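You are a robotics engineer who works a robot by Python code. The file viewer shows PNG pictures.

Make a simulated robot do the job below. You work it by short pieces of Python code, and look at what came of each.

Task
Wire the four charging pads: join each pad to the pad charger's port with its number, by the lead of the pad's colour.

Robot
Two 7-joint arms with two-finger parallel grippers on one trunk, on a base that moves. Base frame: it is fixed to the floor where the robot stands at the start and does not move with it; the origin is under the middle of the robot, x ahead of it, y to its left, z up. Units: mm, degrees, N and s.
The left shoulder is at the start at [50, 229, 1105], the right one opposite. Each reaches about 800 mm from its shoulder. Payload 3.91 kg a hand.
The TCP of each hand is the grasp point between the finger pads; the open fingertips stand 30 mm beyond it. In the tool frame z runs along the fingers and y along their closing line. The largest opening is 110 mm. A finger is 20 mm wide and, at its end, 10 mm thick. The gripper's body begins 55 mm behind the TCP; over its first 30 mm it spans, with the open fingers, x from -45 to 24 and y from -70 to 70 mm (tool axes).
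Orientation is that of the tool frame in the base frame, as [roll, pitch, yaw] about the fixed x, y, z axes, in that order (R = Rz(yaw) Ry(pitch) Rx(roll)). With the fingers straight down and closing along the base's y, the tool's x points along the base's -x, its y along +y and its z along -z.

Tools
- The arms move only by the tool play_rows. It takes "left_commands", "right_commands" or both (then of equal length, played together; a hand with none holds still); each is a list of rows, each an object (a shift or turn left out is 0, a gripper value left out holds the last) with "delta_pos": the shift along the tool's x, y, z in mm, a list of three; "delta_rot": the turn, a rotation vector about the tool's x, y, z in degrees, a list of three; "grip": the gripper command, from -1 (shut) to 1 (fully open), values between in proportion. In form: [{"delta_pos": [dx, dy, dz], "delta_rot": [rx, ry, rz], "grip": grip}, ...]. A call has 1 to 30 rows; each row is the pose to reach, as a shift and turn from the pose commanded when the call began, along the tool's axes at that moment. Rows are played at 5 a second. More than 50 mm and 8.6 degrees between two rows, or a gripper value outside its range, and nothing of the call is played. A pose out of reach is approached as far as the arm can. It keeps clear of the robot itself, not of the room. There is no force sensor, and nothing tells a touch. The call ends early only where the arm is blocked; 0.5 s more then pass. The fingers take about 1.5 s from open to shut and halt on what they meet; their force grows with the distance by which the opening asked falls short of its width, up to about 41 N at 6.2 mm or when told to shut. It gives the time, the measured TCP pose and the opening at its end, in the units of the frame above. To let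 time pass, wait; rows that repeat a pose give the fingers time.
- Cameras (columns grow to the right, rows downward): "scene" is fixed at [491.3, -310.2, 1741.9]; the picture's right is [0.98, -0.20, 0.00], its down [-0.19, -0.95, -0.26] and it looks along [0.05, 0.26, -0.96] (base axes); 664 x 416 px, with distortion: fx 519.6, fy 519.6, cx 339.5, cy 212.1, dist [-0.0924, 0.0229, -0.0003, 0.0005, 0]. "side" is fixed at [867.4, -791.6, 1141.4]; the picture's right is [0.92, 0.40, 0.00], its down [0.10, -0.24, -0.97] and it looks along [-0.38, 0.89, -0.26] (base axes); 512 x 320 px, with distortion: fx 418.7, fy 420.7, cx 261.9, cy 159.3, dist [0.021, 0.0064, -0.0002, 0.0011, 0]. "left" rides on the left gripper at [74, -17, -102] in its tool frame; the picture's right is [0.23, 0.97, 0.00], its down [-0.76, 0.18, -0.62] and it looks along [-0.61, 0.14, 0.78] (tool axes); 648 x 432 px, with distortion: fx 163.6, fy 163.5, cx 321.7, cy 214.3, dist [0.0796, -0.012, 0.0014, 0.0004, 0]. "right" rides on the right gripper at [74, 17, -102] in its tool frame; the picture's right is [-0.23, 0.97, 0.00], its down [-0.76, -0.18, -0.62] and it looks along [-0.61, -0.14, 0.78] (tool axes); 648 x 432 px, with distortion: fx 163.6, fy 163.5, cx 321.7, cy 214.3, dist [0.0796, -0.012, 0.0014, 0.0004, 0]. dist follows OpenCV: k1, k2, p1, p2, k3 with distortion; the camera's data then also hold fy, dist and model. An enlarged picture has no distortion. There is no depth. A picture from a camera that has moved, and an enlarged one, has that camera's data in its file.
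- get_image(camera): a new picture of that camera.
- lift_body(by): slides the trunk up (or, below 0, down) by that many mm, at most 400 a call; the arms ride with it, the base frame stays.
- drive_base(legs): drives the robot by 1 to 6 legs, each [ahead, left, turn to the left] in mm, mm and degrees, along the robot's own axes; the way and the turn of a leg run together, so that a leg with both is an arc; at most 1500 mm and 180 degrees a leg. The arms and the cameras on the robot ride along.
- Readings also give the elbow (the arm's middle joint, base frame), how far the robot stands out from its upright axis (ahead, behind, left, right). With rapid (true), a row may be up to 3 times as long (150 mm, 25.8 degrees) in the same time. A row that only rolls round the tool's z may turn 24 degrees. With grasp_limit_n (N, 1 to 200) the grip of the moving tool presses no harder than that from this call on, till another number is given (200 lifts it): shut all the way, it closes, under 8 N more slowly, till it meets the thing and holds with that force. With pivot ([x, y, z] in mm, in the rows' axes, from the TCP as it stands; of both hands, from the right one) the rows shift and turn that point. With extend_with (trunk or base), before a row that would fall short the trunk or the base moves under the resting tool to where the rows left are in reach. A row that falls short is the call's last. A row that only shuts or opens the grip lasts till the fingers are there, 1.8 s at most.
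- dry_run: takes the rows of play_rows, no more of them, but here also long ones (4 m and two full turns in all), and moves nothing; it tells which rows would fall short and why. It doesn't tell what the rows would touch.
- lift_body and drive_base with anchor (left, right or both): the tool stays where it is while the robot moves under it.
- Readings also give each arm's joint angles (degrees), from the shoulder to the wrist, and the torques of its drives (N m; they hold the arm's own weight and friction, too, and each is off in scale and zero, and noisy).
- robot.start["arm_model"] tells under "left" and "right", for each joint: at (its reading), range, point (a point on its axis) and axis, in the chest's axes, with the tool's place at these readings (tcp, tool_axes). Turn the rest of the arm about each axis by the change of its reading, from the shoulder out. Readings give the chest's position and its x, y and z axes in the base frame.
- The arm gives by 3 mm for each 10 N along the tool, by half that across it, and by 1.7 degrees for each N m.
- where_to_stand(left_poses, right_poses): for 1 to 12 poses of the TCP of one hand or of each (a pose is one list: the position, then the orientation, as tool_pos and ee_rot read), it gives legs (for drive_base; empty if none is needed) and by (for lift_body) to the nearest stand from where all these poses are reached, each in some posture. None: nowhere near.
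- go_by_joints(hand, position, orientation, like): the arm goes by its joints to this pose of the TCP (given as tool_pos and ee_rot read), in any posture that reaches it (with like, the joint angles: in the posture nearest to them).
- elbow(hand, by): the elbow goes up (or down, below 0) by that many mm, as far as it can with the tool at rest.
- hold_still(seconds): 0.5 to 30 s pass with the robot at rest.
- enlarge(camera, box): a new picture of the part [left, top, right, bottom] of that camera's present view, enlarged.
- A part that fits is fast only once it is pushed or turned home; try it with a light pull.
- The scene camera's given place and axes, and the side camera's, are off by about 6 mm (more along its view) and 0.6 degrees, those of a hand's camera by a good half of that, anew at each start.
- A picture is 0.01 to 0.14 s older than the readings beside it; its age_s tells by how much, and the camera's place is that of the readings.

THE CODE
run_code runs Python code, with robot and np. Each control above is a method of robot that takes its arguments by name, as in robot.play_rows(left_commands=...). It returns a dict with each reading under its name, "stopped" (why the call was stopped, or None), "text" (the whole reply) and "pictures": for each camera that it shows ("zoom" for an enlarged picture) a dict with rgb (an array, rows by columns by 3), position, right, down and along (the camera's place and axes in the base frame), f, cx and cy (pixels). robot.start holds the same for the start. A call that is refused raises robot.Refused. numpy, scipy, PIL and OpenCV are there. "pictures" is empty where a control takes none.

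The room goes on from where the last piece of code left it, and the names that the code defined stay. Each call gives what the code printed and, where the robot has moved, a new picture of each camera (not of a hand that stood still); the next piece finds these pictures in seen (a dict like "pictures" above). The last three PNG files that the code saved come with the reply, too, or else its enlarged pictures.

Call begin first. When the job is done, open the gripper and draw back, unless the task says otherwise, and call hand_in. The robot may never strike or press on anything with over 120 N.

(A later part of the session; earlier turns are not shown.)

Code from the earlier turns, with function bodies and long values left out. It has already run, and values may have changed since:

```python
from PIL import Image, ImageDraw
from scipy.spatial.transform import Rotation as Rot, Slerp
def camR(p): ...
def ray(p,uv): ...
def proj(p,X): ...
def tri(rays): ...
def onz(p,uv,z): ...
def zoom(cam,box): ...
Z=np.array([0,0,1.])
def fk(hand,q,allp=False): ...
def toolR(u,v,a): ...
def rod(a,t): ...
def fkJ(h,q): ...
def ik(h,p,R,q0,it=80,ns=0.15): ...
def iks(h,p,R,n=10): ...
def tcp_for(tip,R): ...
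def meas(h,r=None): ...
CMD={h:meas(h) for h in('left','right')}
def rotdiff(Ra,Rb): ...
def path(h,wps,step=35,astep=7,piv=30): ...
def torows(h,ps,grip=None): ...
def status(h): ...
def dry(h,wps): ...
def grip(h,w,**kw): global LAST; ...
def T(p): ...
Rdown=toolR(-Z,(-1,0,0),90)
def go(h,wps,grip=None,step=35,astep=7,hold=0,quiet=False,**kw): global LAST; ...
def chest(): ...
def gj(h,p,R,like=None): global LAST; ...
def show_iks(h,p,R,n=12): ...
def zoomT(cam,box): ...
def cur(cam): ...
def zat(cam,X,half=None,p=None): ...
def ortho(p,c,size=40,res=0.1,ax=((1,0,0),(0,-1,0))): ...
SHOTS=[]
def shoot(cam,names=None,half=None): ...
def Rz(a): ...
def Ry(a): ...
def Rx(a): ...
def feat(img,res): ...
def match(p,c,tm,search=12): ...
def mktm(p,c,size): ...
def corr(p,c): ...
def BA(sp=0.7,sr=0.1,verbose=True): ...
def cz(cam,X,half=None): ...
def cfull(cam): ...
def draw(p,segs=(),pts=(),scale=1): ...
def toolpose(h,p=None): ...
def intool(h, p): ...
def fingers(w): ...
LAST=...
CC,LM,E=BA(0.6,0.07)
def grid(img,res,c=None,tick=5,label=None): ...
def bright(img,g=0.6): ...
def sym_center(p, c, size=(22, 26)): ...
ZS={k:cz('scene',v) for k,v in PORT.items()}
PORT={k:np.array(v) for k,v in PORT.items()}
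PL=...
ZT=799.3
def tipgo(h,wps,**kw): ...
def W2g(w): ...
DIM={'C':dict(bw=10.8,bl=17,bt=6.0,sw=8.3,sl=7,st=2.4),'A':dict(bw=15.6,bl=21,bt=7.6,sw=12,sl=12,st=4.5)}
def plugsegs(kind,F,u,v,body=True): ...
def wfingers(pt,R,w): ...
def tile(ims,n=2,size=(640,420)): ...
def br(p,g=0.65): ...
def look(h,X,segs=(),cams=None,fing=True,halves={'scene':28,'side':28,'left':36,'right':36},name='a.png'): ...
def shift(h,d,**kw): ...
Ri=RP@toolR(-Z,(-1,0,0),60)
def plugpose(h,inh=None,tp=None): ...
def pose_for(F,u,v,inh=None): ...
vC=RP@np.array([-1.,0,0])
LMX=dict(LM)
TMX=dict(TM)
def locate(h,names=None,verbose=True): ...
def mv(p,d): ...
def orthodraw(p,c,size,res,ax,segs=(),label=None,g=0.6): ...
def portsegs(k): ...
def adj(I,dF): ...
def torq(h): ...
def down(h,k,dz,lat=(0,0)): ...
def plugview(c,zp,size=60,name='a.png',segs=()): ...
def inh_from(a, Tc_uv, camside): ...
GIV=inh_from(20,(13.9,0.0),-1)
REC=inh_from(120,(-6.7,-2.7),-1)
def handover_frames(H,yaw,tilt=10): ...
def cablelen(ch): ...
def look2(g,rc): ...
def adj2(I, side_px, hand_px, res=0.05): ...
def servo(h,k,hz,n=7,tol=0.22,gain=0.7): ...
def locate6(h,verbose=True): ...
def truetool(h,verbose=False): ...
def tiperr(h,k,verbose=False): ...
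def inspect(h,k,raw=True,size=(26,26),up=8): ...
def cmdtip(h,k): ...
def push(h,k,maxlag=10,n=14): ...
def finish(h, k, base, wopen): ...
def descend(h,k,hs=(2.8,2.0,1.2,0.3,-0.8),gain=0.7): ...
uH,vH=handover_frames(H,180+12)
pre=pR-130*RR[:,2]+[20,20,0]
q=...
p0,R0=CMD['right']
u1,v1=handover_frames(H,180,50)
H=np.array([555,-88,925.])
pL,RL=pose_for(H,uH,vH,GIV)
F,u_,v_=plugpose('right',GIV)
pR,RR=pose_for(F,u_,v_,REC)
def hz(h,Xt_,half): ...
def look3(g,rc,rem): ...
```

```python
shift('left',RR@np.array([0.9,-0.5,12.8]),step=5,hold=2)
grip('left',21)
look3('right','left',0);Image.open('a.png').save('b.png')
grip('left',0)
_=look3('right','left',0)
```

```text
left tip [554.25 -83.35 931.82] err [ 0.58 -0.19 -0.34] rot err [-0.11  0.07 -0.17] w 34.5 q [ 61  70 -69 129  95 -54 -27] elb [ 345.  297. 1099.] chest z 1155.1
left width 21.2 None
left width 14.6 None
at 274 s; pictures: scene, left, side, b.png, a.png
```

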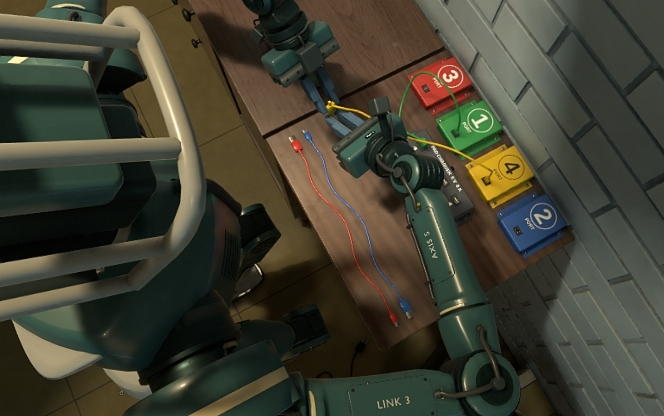

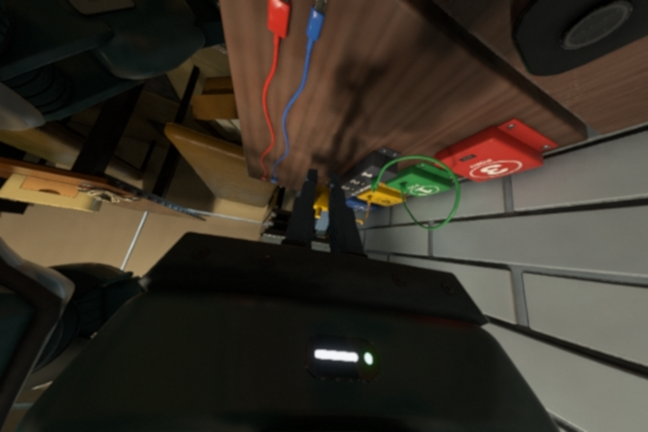

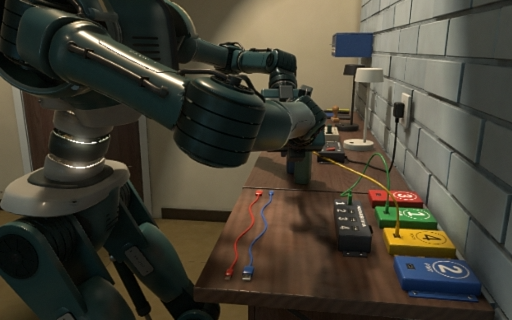

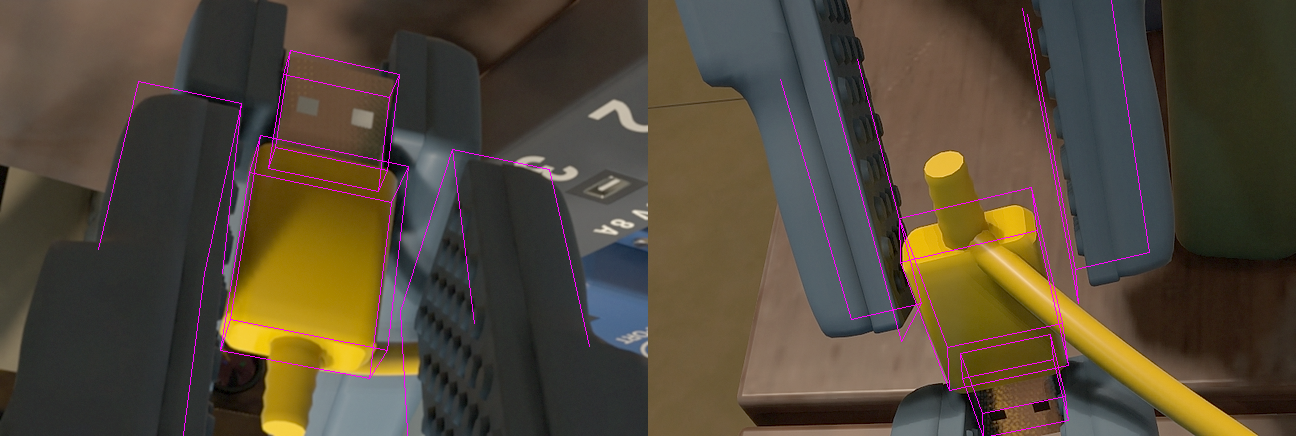

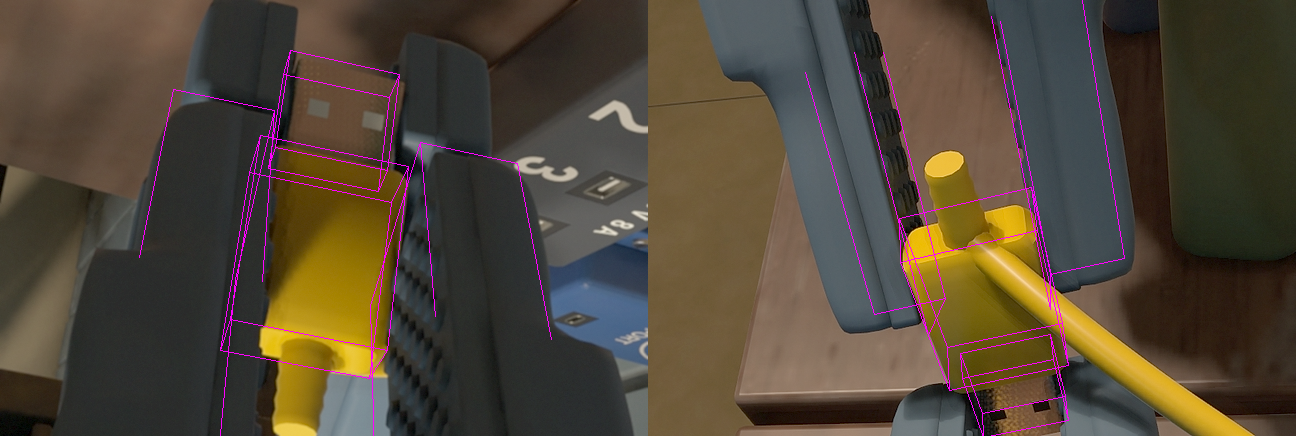

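```python
grip('right',24)
p0,R0=CMD['right']
go('right',[(p0-18*R0[:,2]+[0,0,-5],R0),(p0-30*R0[:,2]+[-45,-10,0],R0),(p0+[-40,-130,40],R0)],step=12)
INH_yA=dict(REC);INH_yA['F']=REC['F']+[0,0.6,0]
go('left',[pose_for((620,-90,1000),uH,vH,INH_yA),pose_for((735,-60,1000),uH,vH,INH_yA)],step=15)
s=cfull('scene');print(PL['bC'])
bC_front=np.array([516.9,-51.3,ZT+3]);ub=np.array([0,1.,0])
c=plugview(bC_front-5*ub,805.3,segs=plugsegs('C',bC_front,ub,Z))
```

```text
right width 24.2 None
right tip [ 515.11 -220.87  951.75] err [-0.54 -0.56  0.39] rot err [ 0.13 -0.13 -0.26] w 24.2 q [ 71  52 -87 121 -60  40 -57] elb [ 428. -678. 1093.] chest z 1155.3
left tip [ 732.65  -55.72 1006.82] err [-0.97  0.66  0.69] rot err [-0. -0. -0.] w 14.6 q [ 76  48 -65  86 107 -74 -45] elb [ 444.  230. 1111.] chest z 1158.3
[517.27 -55.85 805.  ]
at 282 s; pictures: scene, right, left, side, a.png
```

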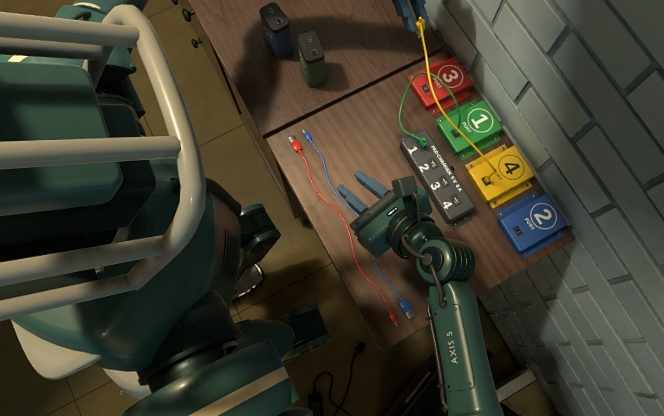

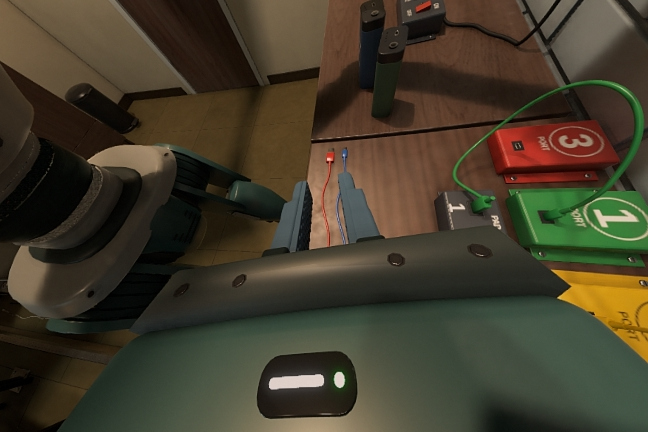

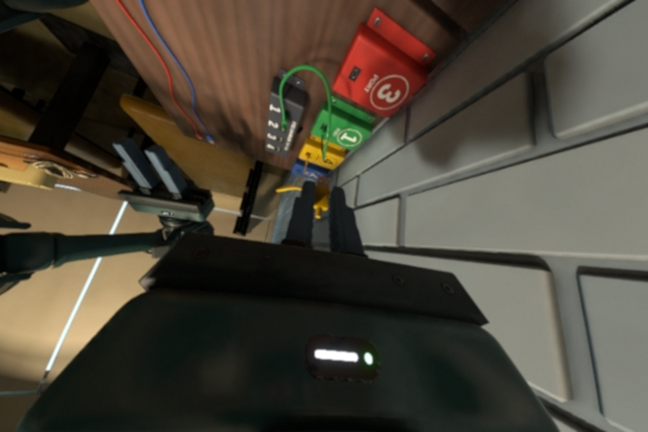

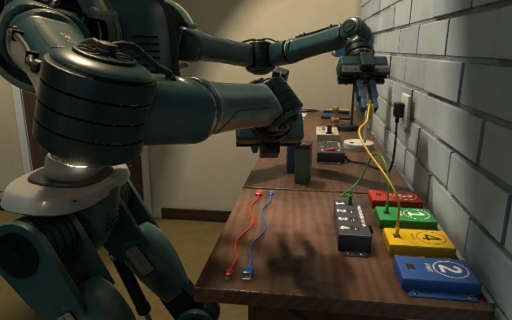

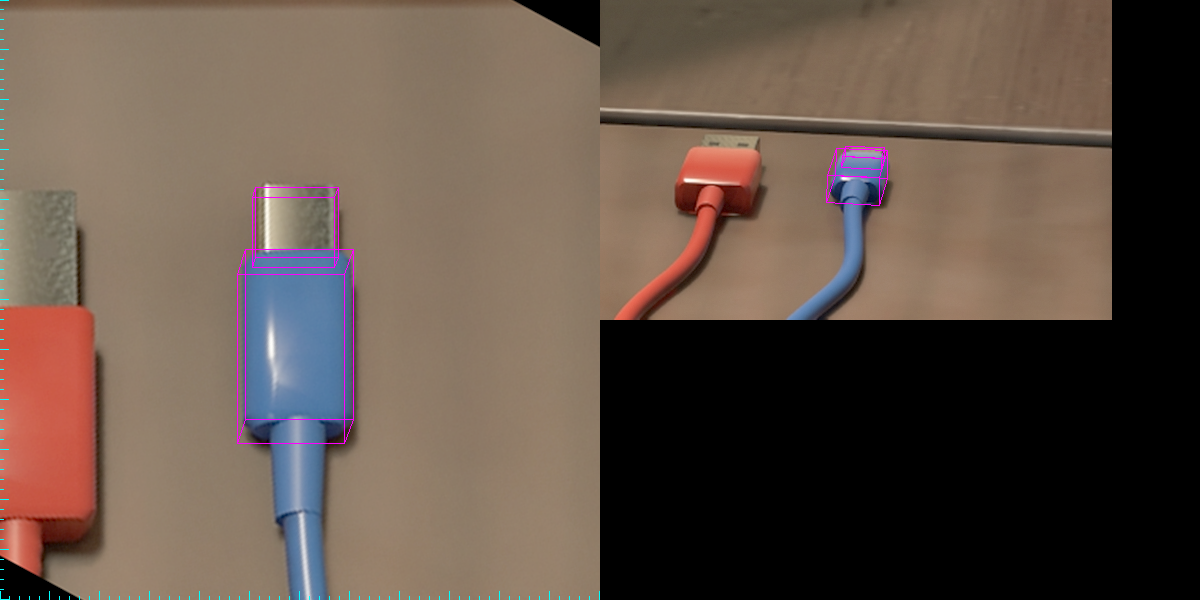

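```python
bC_front=bC_front+[0.1,0.2,0]
Rg=toolR(ub,Z,60)
tipg=bC_front-6.2*ub+[1.0,0,0];tipg[2]=ZT+8.8
tipgo('right',[(tipg+[0,-30,90],Rg),(tipg+[0,0,40],Rg)],grip=W2g(17.5),step=20)
tipgo('right',[(tipg+[0,0,10],Rg)],step=10,hold=2)
Zs=look('right',bC_front-5*ub,plugsegs('C',bC_front,ub,Z),cams=('scene','right'))
```

```text
right tip [515.88 -56.04 847.25] err [-1.95  1.24 -0.9 ] rot err [0.1  0.25 0.23] w 17.1 q [  65   21 -101  106 -119   18    1] elb [ 504. -539. 1031.] chest z 1158.8
right tip [516.11 -56.68 818.46] err [-1.71  0.64  0.4 ] rot err [-0.1   0.3   0.22] w 17.1 q [  63   20 -104  102 -118   15   -2] elb [ 498. -534. 1021.] chest z 1158.8
tip by camera pose [515.65 -57.76 817.75]
at 285 s; pictures: scene, right, side, a.png
```

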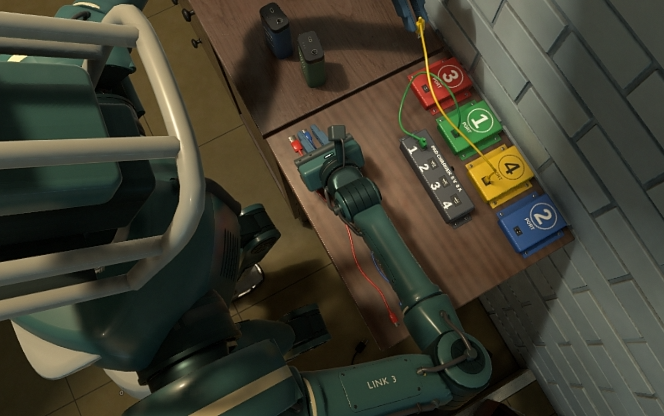

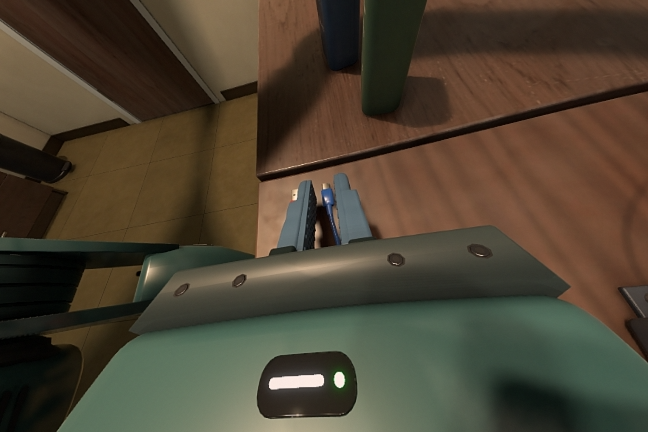

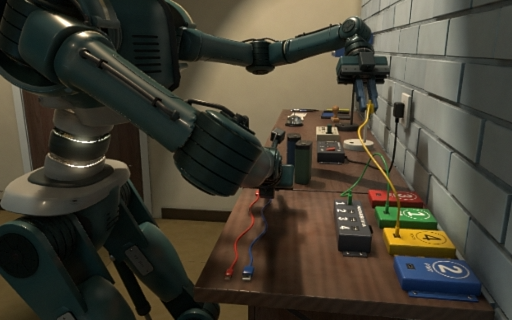

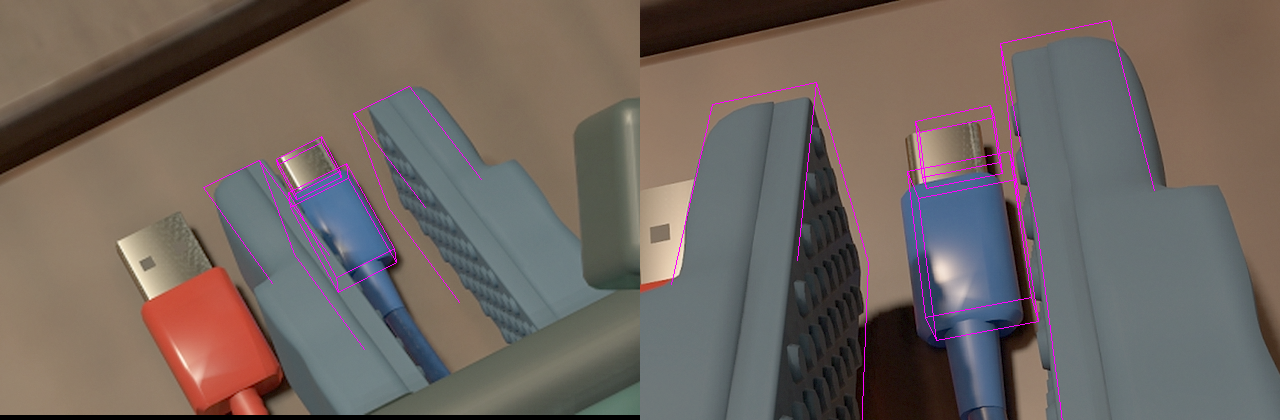

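```python
shift('right',(0.5,0,-10.4),step=4,hold=2)
Zs=look('right',bC_front-5*ub,plugsegs('C',bC_front,ub,Z),cams=('scene','right'))
grip('right',0)
INH={'F':np.array([-1.6,-0.1,38.6]),'u':np.array([0.5,0,0.8660254]),'v':np.array([0.8660254,0,-0.5])}
shift('right',(0,-3,20),step=8,hold=1)
F,u_,v_=plugpose('right')
Zs=look('right',F-5*u_,plugsegs('C',F,u_,v_),cams=('scene','right'),name='b.png')
```

```text
right tip [517.53 -56.62 808.75] err [-0.85  0.66  1.  ] rot err [0.1  0.2  0.15] w 17.1 q [  63   19 -105  100 -118   13   -3] elb [ 500. -531. 1017.] chest z 1156.1
tip by camera pose [517.92 -58.05 808.21]
right width 9.7 None
right tip [519.67 -60.5  826.45] err [ 1.34 -0.22 -1.3 ] rot err [0.1  0.25 0.23] w 9.7 q [  64   21 -104  103 -118   15   -2] elb [ 502. -542. 1023.] chest z 1157.1
tip by camera pose [517.47 -60.29 827.02]
at 288 s; pictures: scene, right, side, a.png, b.png
```

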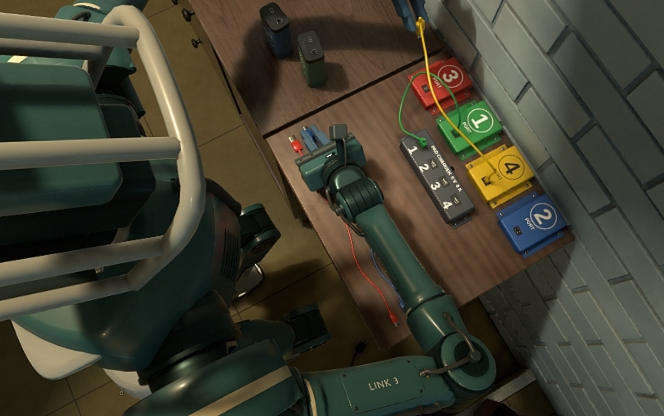

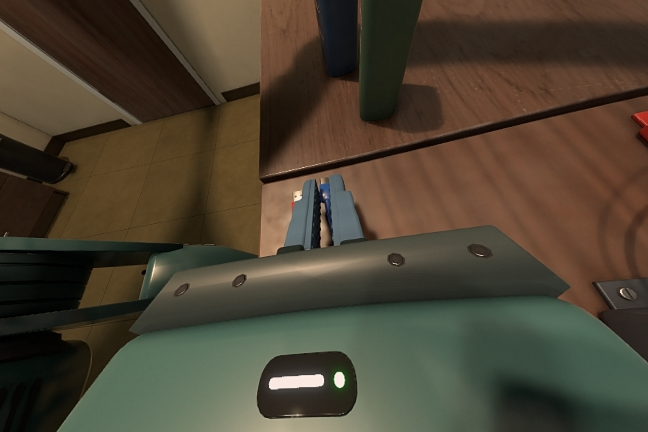

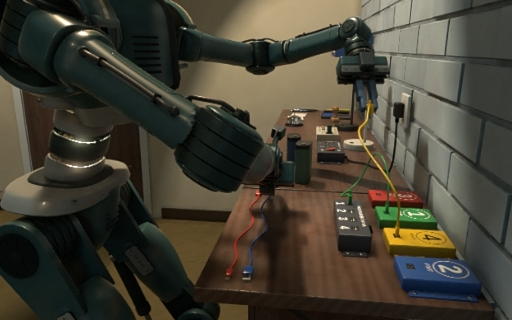

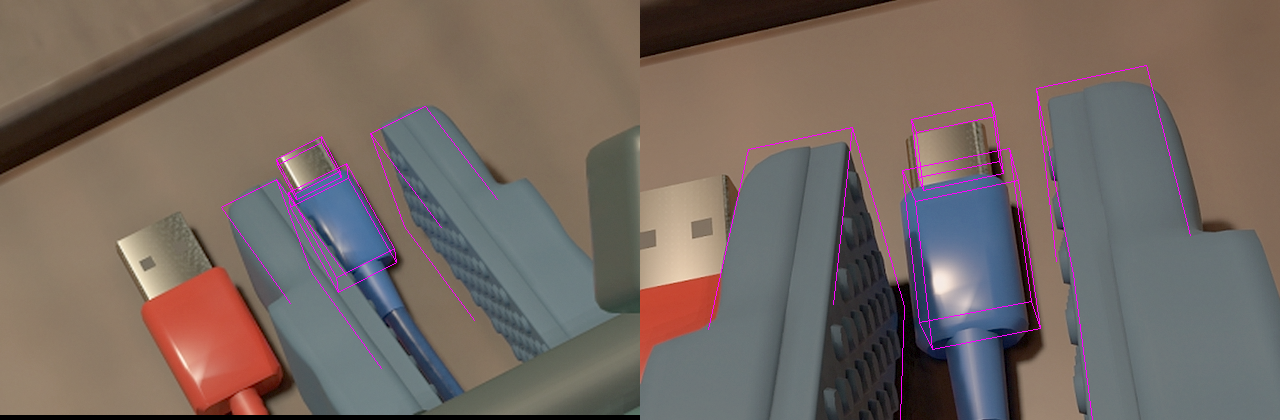

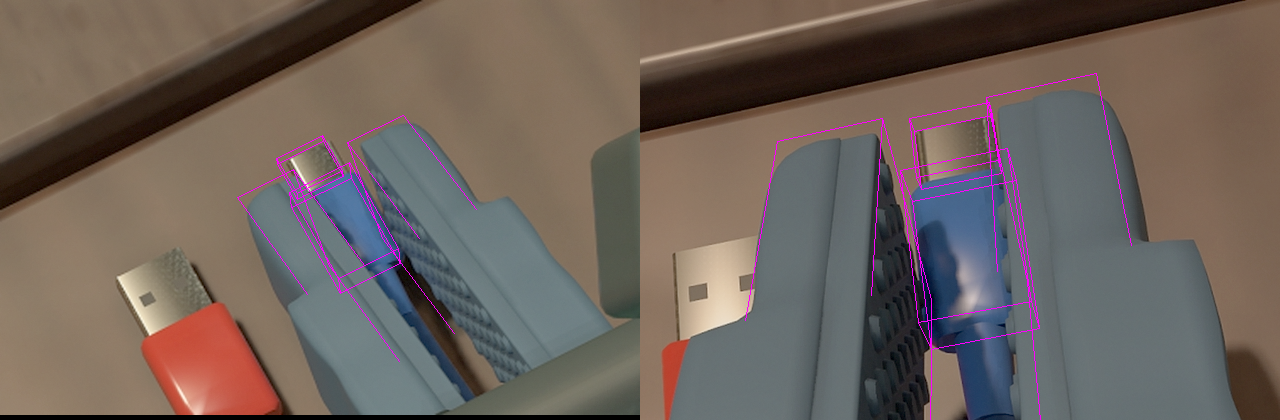

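```python
INH['F']=INH['F']-1.5*INH['u']+[0,0.3,0]
Rm=Slerp([0,1],Rot.from_matrix([Rg,Ri]))(0.45).as_matrix()
tipgo('right',[((525,-85,880),Rg),((560,-150,965),Rm)],step=20,astep=5)
go('right',[pose_for((660,-285,1000),-Z,vC),pose_for((750,-385,970),-Z,vC)],step=18,astep=5)
```

```text
right tip [ 560.87 -149.72  966.05] err [0.78 0.25 1.03] rot err [ 0.08 -0.09 -0.21] w 9.7 q [ 105   22 -105  112  -80   49  -46] elb [ 524. -544. 1229.] chest z 1154.5
right tip [ 744.41 -385.37  974.75] err [ 0.05 -0.13 -0.43] rot err [-0.09 -0.1   0.08] w 9.7 q [ 116   37 -122  105 -104   58 -107] elb [ 471. -619. 1261.] chest z 1156.1
at 296 s; pictures: scene, right, side
```

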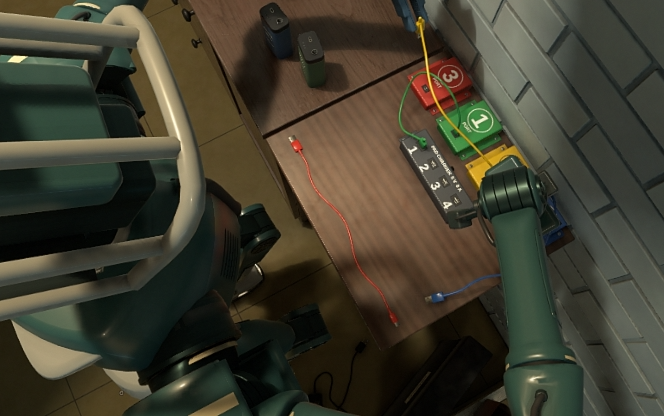

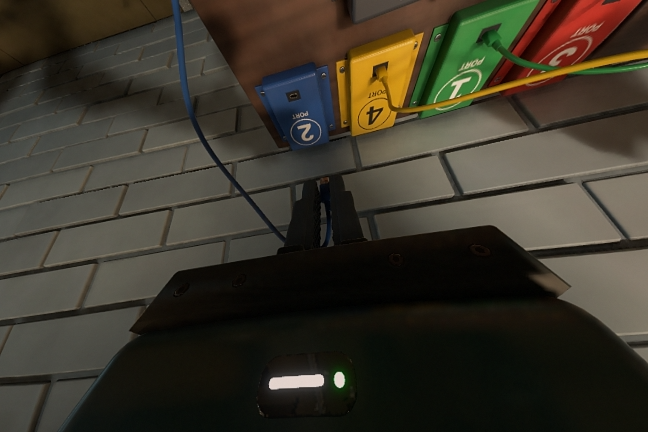

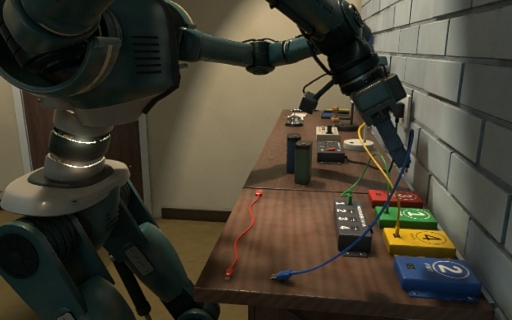

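```python
s=cfull('scene');bA=onz(s,(435,298),805);print(bA)
ims=[br(cz('side',bA+[40,0,10],60))['rgb']]
for hgt in(100,60,30):
    go('right',[pose_for(PORT['Cb']+[0,0,hgt],-Z,vC)],step=10,quiet=True)
    ims.append(br(cz('side',bA+[40,0,10],60))['rgb'])
tile(ims,2,(512,320)).save('a.png')
```

```text
[ 572.69 -442.59  805.  ]
at 303 s; pictures: scene, right, side, a.png
```

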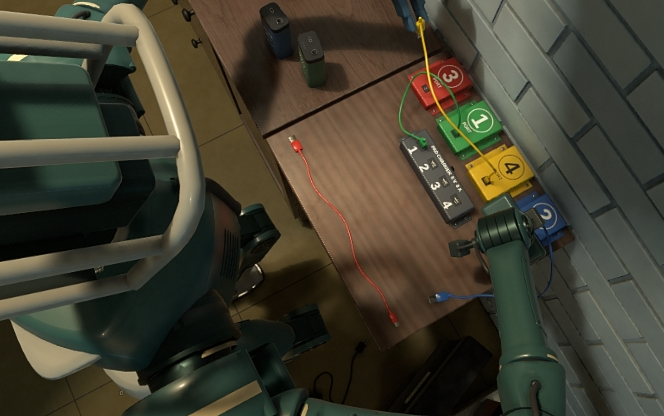

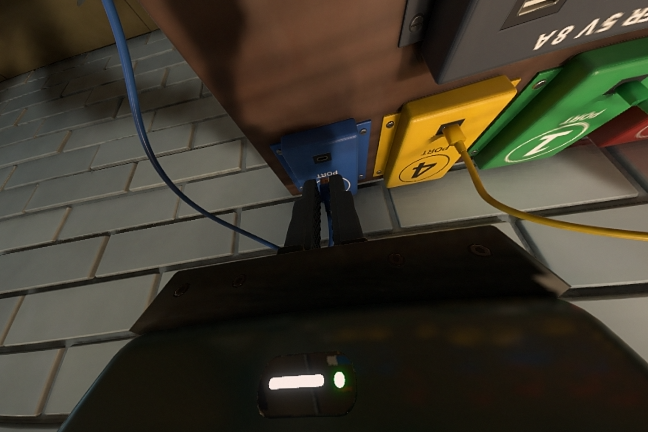

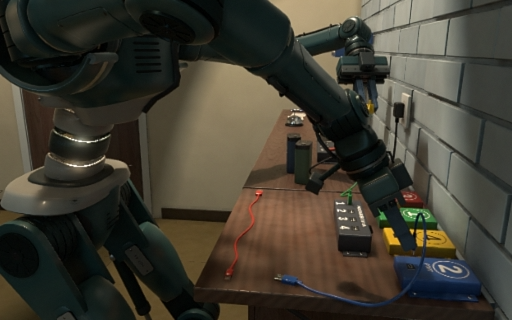

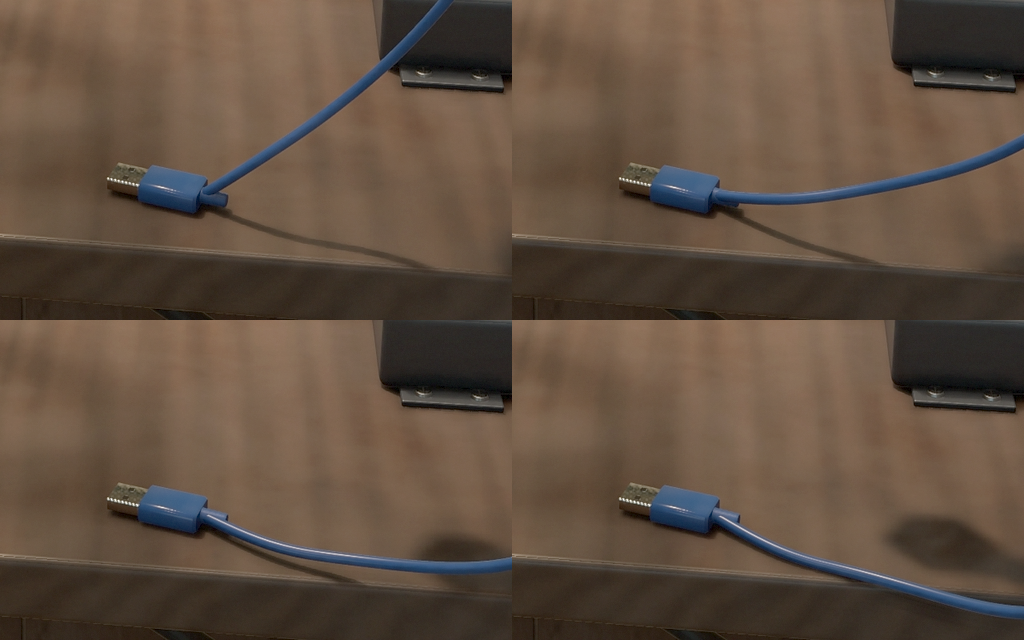

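```python
go('right',[pose_for(PORT['Cb']+[0,0,12],-Z,vC)],step=5,hold=2)
I=inspect('right','Cb',size=(24,28),up=8)
```

```text
right tip [ 758.94 -412.21  837.17] err [ 0.08 -0.69 -1.38] rot err [-0.17 -0.2   0.13] w 9.7 q [  97   37 -125   97 -122   48 -102] elb [ 493. -620. 1180.] chest z 1159.2
loc [ 0.68 -1.07  1.03  0.01 -0.05 -0.03] [('Pg', 0.01), ('Py', 0.01)]
model tip - port [-0.41 -1.13  3.75] u [0.002, -0.004, -1.0] v [-1.0, -0.005, -0.002]
at 304 s; pictures: scene, right, side, a.png
```

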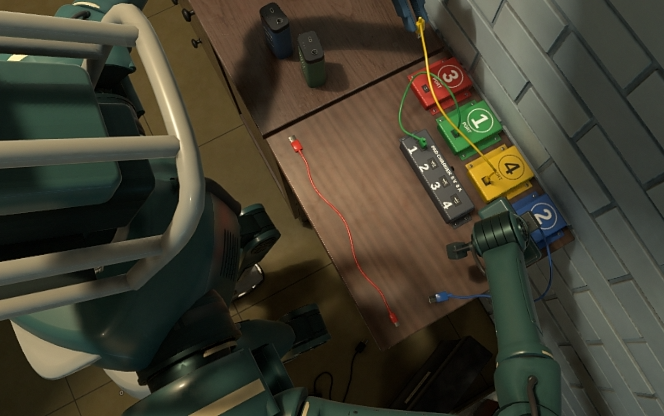

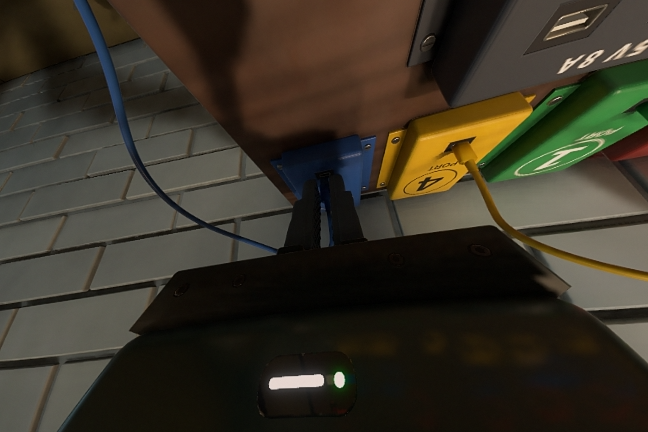

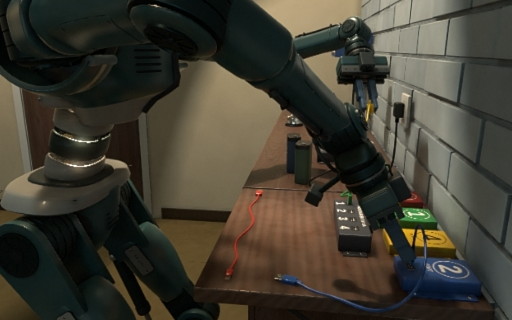

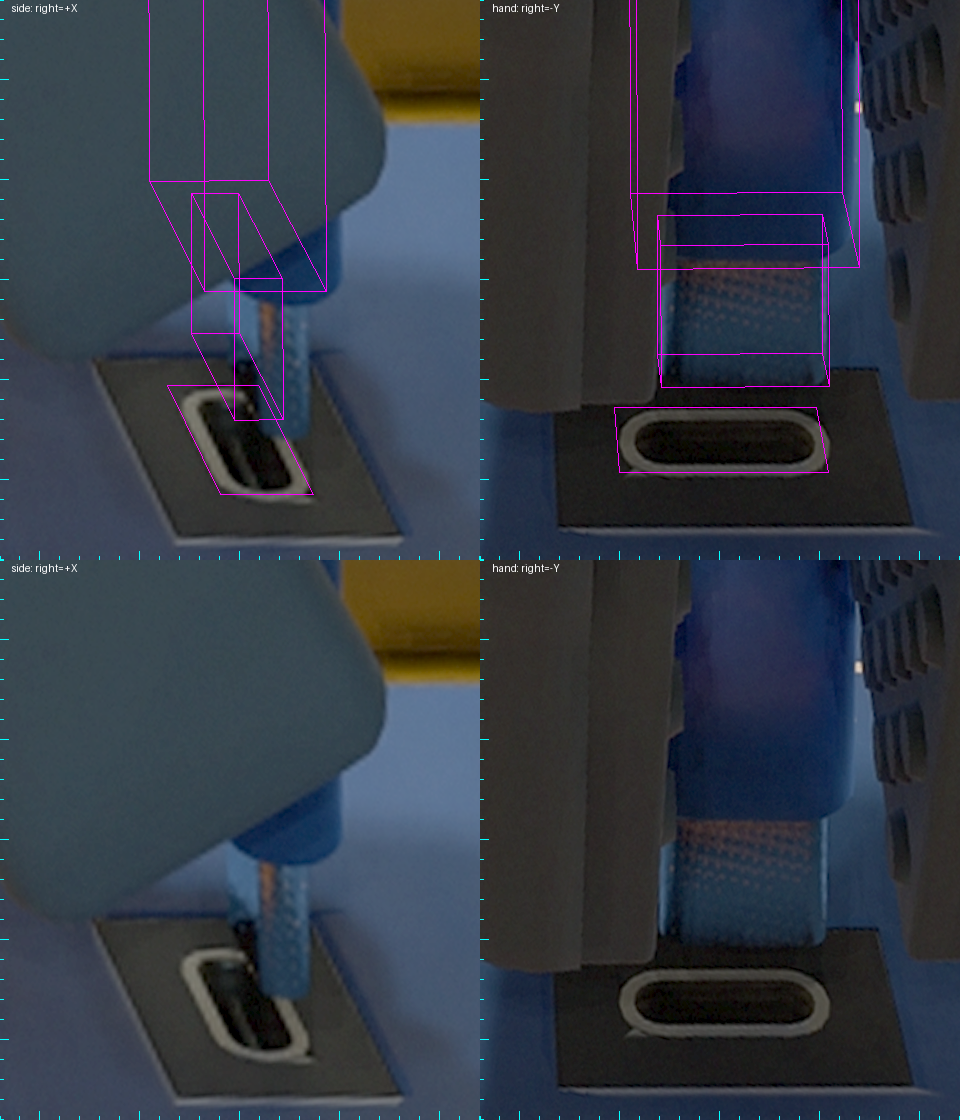

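```python
scn=[d for d in SHOTS if d['cam']=='scene'][0]
ims=[]
for c in 'rgyb':
    z=corr(scn['z']['P'+c],CC['scene']);X=LM['P'+c]+[30,0,0];LMX['N'+c]=X;TMX['N'+c]=mktm(z,X,(34,30));ims.append(ortho(z,X,40,0.2))
for n,k,X in(('T1','A4',(708,-298,833.35)),('T2','A3',(708,-268,833.35)),('T3','A2',(708,-232,833.35)),('T4','A1',(708,-207,833.35))):
    X=np.array(X);LMX[n]=X;TMX[n]=mktm(ZS[k],X,(11,22));ims.append(ortho(ZS[k],X,40,0.2))
tile(ims,4,(200,200)).save('b.png')
I=inspect('right','Cb',size=(24,28),up=8,raw=False)
```

```text
loc [ 0.68 -1.25  1.86  0.01  0.08 -0.  ] [('Pg', 0.06), ('Py', 0.03), ('Ng', 0.05), ('Ny', 0.0), ('T1', 0.04)]
model tip - port [ 0.35 -0.86  3.3 ] u [0.003, -0.002, -1.0] v [-1.0, -0.007, -0.003]
at 304 s; pictures: b.png, a.png
```

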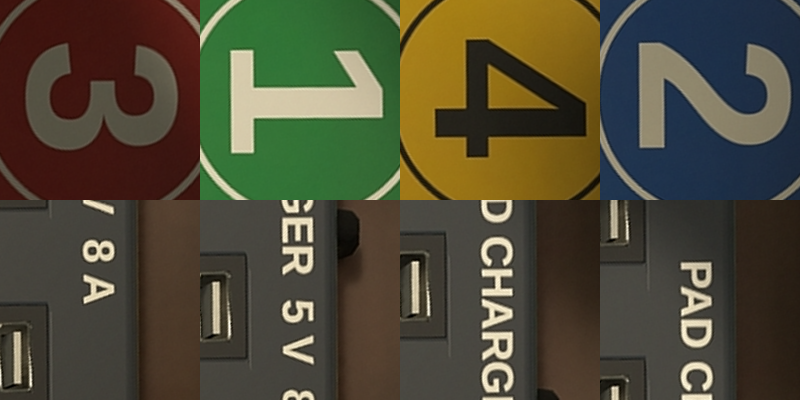

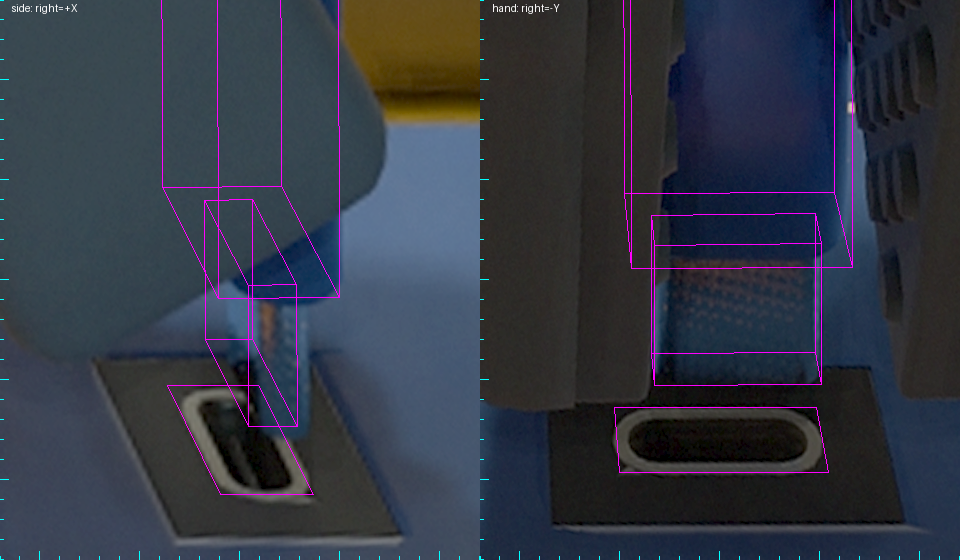

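```python
adj2(I,(6.5,8),(0,-2))
e=descend('right','Cb',hs=(2.2,1.5,0.8,0.1,-0.8))
I=inspect('right','Cb',raw=False)
```

```text
dF [ 0.38 -0.07 -0.26] resid [ 0.07 -0.1   0.03  0.1 ]
[ 0.73 -0.93  3.04] [13.44 -0.94  5.43 -0.98 -0.11 -0.09  0.04]
tip [-0.11 -0.37  1.88] cmd tip [-0.13  0.58  3.9 ] diff [ 0.02 -0.95 -2.02] rot [-0.11 -0.12  0.14] tq [13.88 -0.63  5.37 -0.69 -0.15 -0.09  0.  ] w 9.7
tip [0.35 0.63 1.87] cmd tip [-0.05  0.84  3.52] diff [ 0.41 -0.21 -1.65] rot [-0.16 -0.19  0.02] tq [13.64 -0.31  5.37 -0.64 -0.21 -0.1   0.02] w 9.7
tip [-0.1  -0.1   0.81] cmd tip [-0.3   0.4   2.45] diff [ 0.2  -0.49 -1.64] rot [-0.1  -0.19  0.17] tq [13.93 -0.03  5.2  -0.72 -0.13 -0.01  0.01] w 9.7
tip [-0.13 -0.26  0.38] cmd tip [-0.23  0.47  1.74] diff [ 0.1  -0.72 -1.36] rot [-0.14 -0.21  0.03] tq [13.07 -0.81  5.01 -0.44 -0.17 -0.04  0.05] w 9.7
tip [-0.14  0.38 -0.62] cmd tip [-0.14  0.64  0.56] diff [-0.   -0.27 -1.18] rot [-0.17 -0.11  0.03] tq [12.72 -0.76  4.95 -0.43 -0.06 -0.28  0.03] w 9.7
loc [-0.17  0.52  2.26 -0.06  0.02 -0.01] [('Pg', 0.02), ('Py', 0.03), ('Ng', 0.02), ('Ny', 0.02), ('T1', 0.02)]
model tip - port [-0.14  0.38 -0.62] u [0.003, -0.003, -1.0] v [-1.0, -0.005, -0.003]
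at 308 s; pictures: scene, right, side, a.png
```

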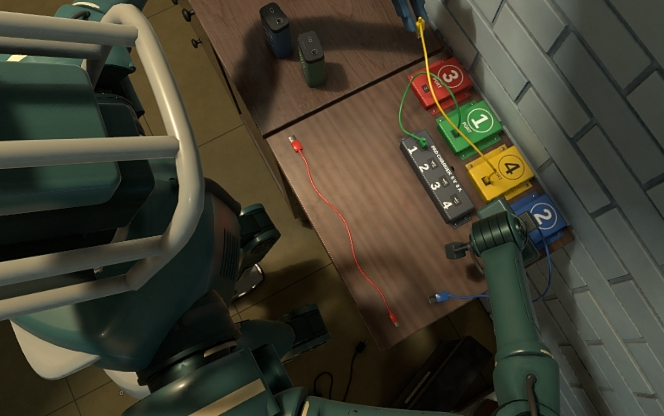

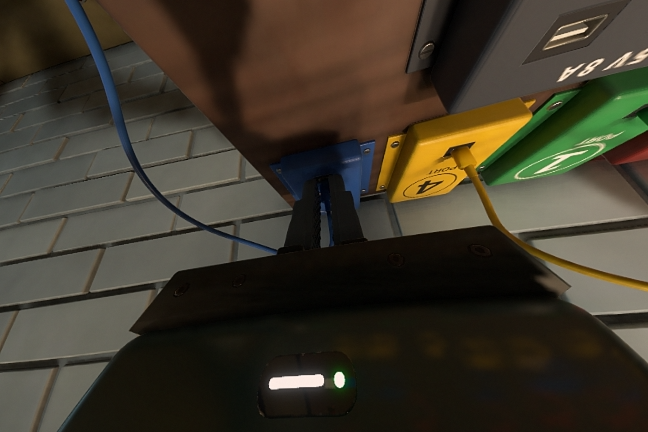

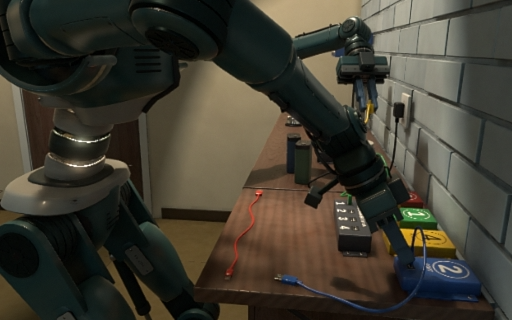

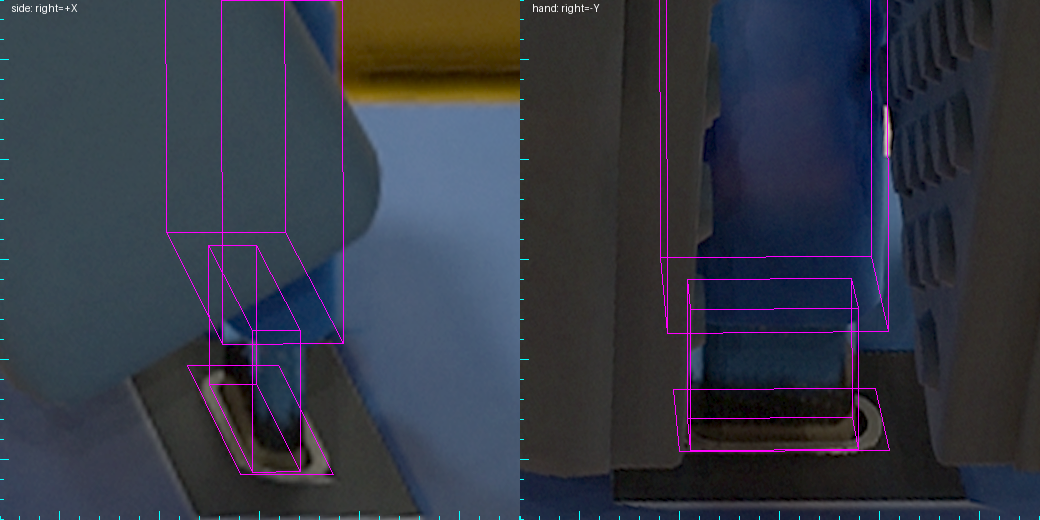

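```python
e=push('right','Cb',7.5)
I=inspect('right','Cb',raw=True)
```

```text
tip [-0.11  0.46 -1.33] cmd tip [-0.09  0.64 -1.44] diff [-0.03 -0.18  0.11] rot [-0.14 -0.24  0.12] tq [11.82 -0.37  4.1  -0.88 -0.02 -0.2   0.04] w 9.7
tip [-0.15  0.45 -1.62] cmd tip [-0.04  0.64 -3.44] diff [-0.11 -0.19  1.83] rot [-0.09 -0.39  0.04] tq [11.01 -0.72  3.66 -0.87  0.04 -0.19  0.03] w 9.7
tip [-0.09  0.51 -2.53] cmd tip [ 0.01  0.64 -5.44] diff [-0.1  -0.13  2.91] rot [-0.1  -0.43  0.  ] tq [10.2  -0.97  3.33 -0.88  0.09 -0.23  0.03] w 9.7
tip [-0.08  0.52 -3.02] cmd tip [ 0.06  0.64 -7.44] diff [-0.14 -0.12  4.43] rot [-0.17 -0.56  0.02] tq [ 9.54 -1.06  2.97 -0.87  0.17 -0.33  0.03] w 9.7
tip [-0.07  0.54 -3.44] cmd tip [ 0.11  0.64 -9.44] diff [-0.18 -0.1   6.  ] rot [-0.22 -0.67  0.07] tq [ 8.84 -1.13  2.61 -0.89  0.23 -0.35  0.03] w 9.7
tip [-0.02  0.57 -7.04] cmd tip [  0.16   0.64 -11.44] diff [-0.19 -0.07  4.41] rot [-0.15 -0.47  0.01] tq [ 9.87 -0.94  3.19 -1.    0.06 -0.29  0.04] w 9.7
tip [-0.    0.58 -7.26] cmd tip [  0.21   0.64 -13.44] diff [-0.22 -0.06  6.19] rot [-0.14 -0.78  0.  ] tq [ 8.43 -1.    2.17 -0.77  0.29 -0.39  0.05] w 9.7
tip [ 0.06  0.61 -7.33] cmd tip [  0.26   0.64 -15.44] diff [-0.21 -0.04  8.12] rot [-0.31 -0.96  0.03] tq [ 6.78 -1.1   1.42 -0.57  0.48 -0.49  0.04] w 9.7
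loc [-0.18 -1.38  0.16  0.05  0.02  0.09] [('Pg', 0.06), ('Py', 0.03), ('Ng', 0.05), ('Ny', 0.02), ('T1', 0.02)]
model tip - port [ 0.06  0.61 -7.33] u [0.016, -0.004, -1.0] v [-1.0, -0.005, -0.016]
at 317 s; pictures: scene, right, side, a.png
```

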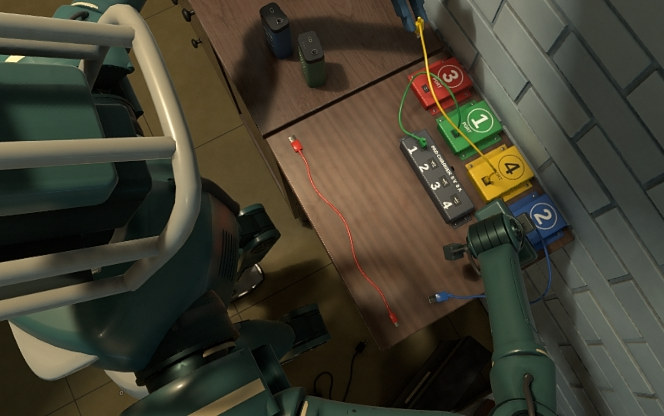

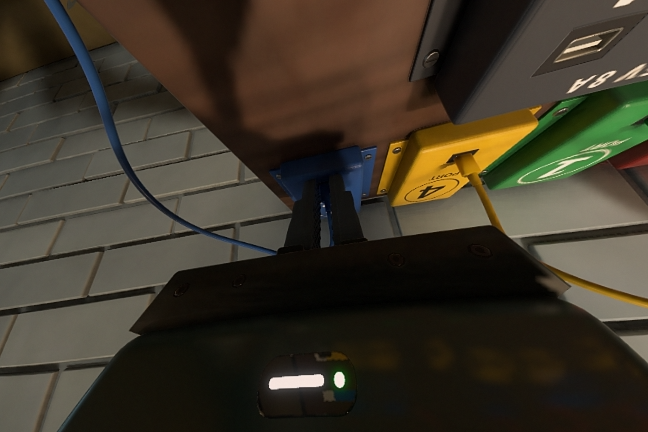

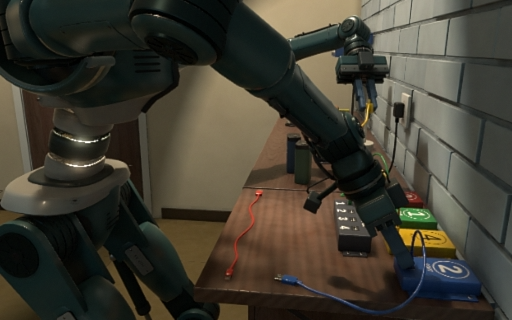

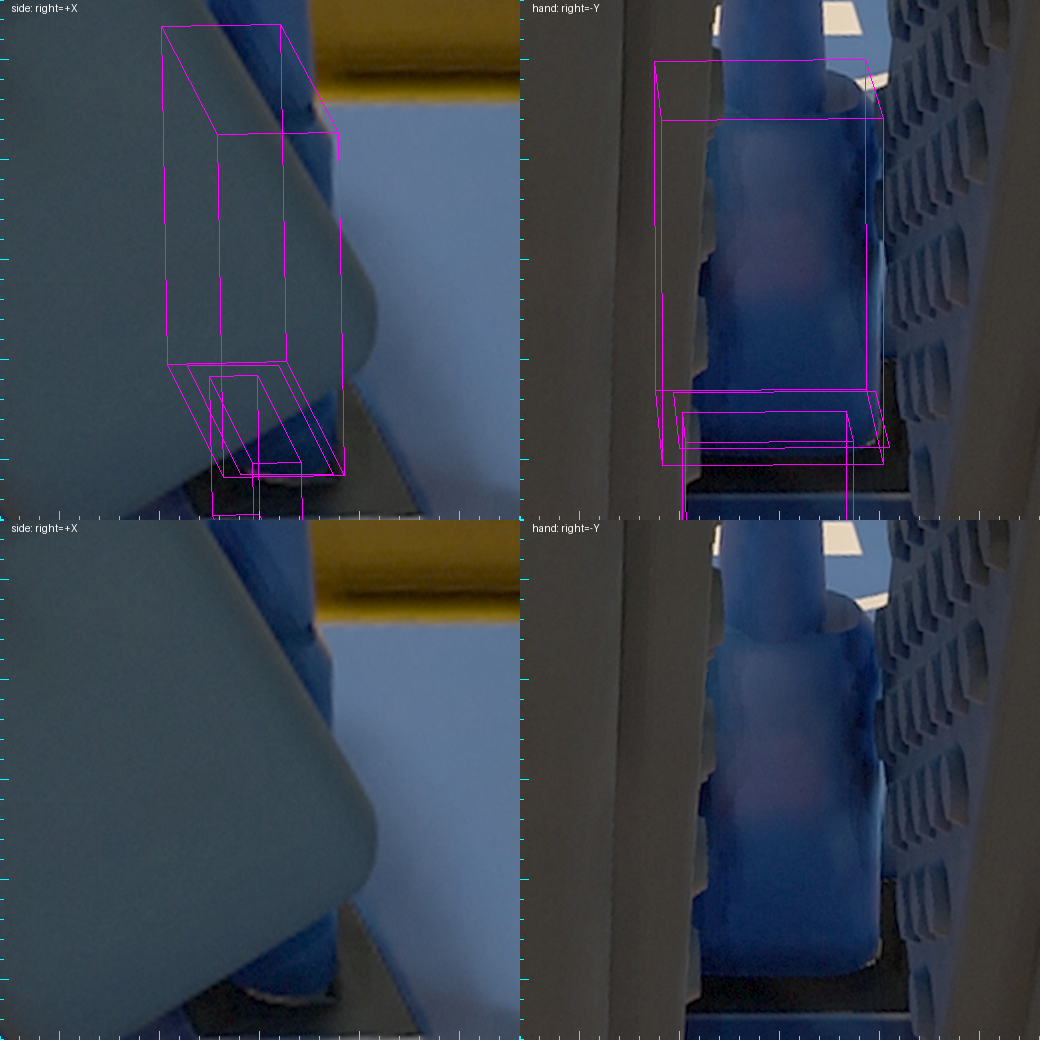

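```python
finish('right','Cb',-1.7,16)
shift('right',(0,0,2.0),quiet=True,hold=2);grip('right',0)
print(tiperr('right','Cb'))
down('right','Cb',4);down('right','Cb',3);down('right','Cb',-7)
grip('right',26)
shift('right',(-22,0,25),step=8,quiet=True)
shift('right',(-60,0,90),step=20,quiet=True)
go('right',[((560,-450,1060),Rdown),((540,-600,1080),Rdown)])
def plugside(k,name=None):
    z=cz('side',PORT[k]+[0,0,8],20);D=DIM[k[0]]
    return orthodraw(z,PORT[k]+[0,0,11],(20,40),0.08,((1,0,0),(0,0,-1)),plugsegs(k[0],PORT[k],-Z,vC),k)
tile([plugside(k) for k in('Cg','Cy','Cb','A1')],4,(250,500)).save('a.png')
```

```text
tip [-0.1   0.6  -7.32] cmd tip [-0.04  0.64 -5.63] diff [-0.06 -0.04 -1.69] rot [-0.17 -0.11  0.07] tq [13.58 -0.3   5.34 -0.85 -0.06 -0.12 -0.02] w 9.7
tip [-0.1   0.58 -7.23] cmd tip [-0.04  0.64 -2.63] diff [-0.06 -0.07 -4.6 ] rot [0.05 0.21 0.27] tq [16.68  1.24  6.28 -1.95 -0.68  0.36  0.  ] w 9.7
tip [-0.03  0.58 -7.22] cmd tip [  0.26   0.64 -11.13] diff [-0.29 -0.07  3.9 ] rot [-0.17 -0.61  0.01] tq [10.06 -0.24  3.07 -0.86  0.12 -0.15  0.04] w 9.7
tip [-0.01  0.58 -7.26] cmd tip [-0.04  0.64 -5.83] diff [ 0.02 -0.06 -1.43] rot [-0.04 -0.02  0.13] tq [14.06  0.26  5.08 -2.07 -0.51  0.19  0.01] w 9.7
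right width 15.8 None
right width 9.7 None
[-0.45  0.61 -6.84]
tip [-0.42  0.62 -6.83] cmd tip [-0.04  0.64 -7.83] diff [-0.38 -0.03  1.  ] rot [-0.12 -0.39  0.1 ] tq [11.43 -0.57  4.05 -0.38  0.09 -0.24  0.03] w 9.7
tip [-0.35  0.64 -6.86] cmd tip [ -0.04   0.64 -10.83] diff [-0.31 -0.    3.96] rot [-0.19 -0.72  0.  ] tq [ 8.39 -0.94  2.49  0.06  0.43 -0.39  0.06] w 9.7
tip [-0.44  0.61 -6.85] cmd tip [-0.04  0.64 -3.83] diff [-0.4  -0.04 -3.03] rot [-0.17 -0.03  0.08] tq [14.06 -0.27  5.62 -0.17 -0.24 -0.32  0.  ] w 9.7
right width 25.8 None
right tip [ 539.6  -599.77 1050.2 ] err [-0.35  0.13  0.2 ] rot err [ 0.2  0.1 -0. ] w 25.8 q [ 132   81 -114  116  -76  104 -145] elb [ 292. -751. 1197.] chest z 1157.8
at 337 s; pictures: scene, right, side, a.png
```

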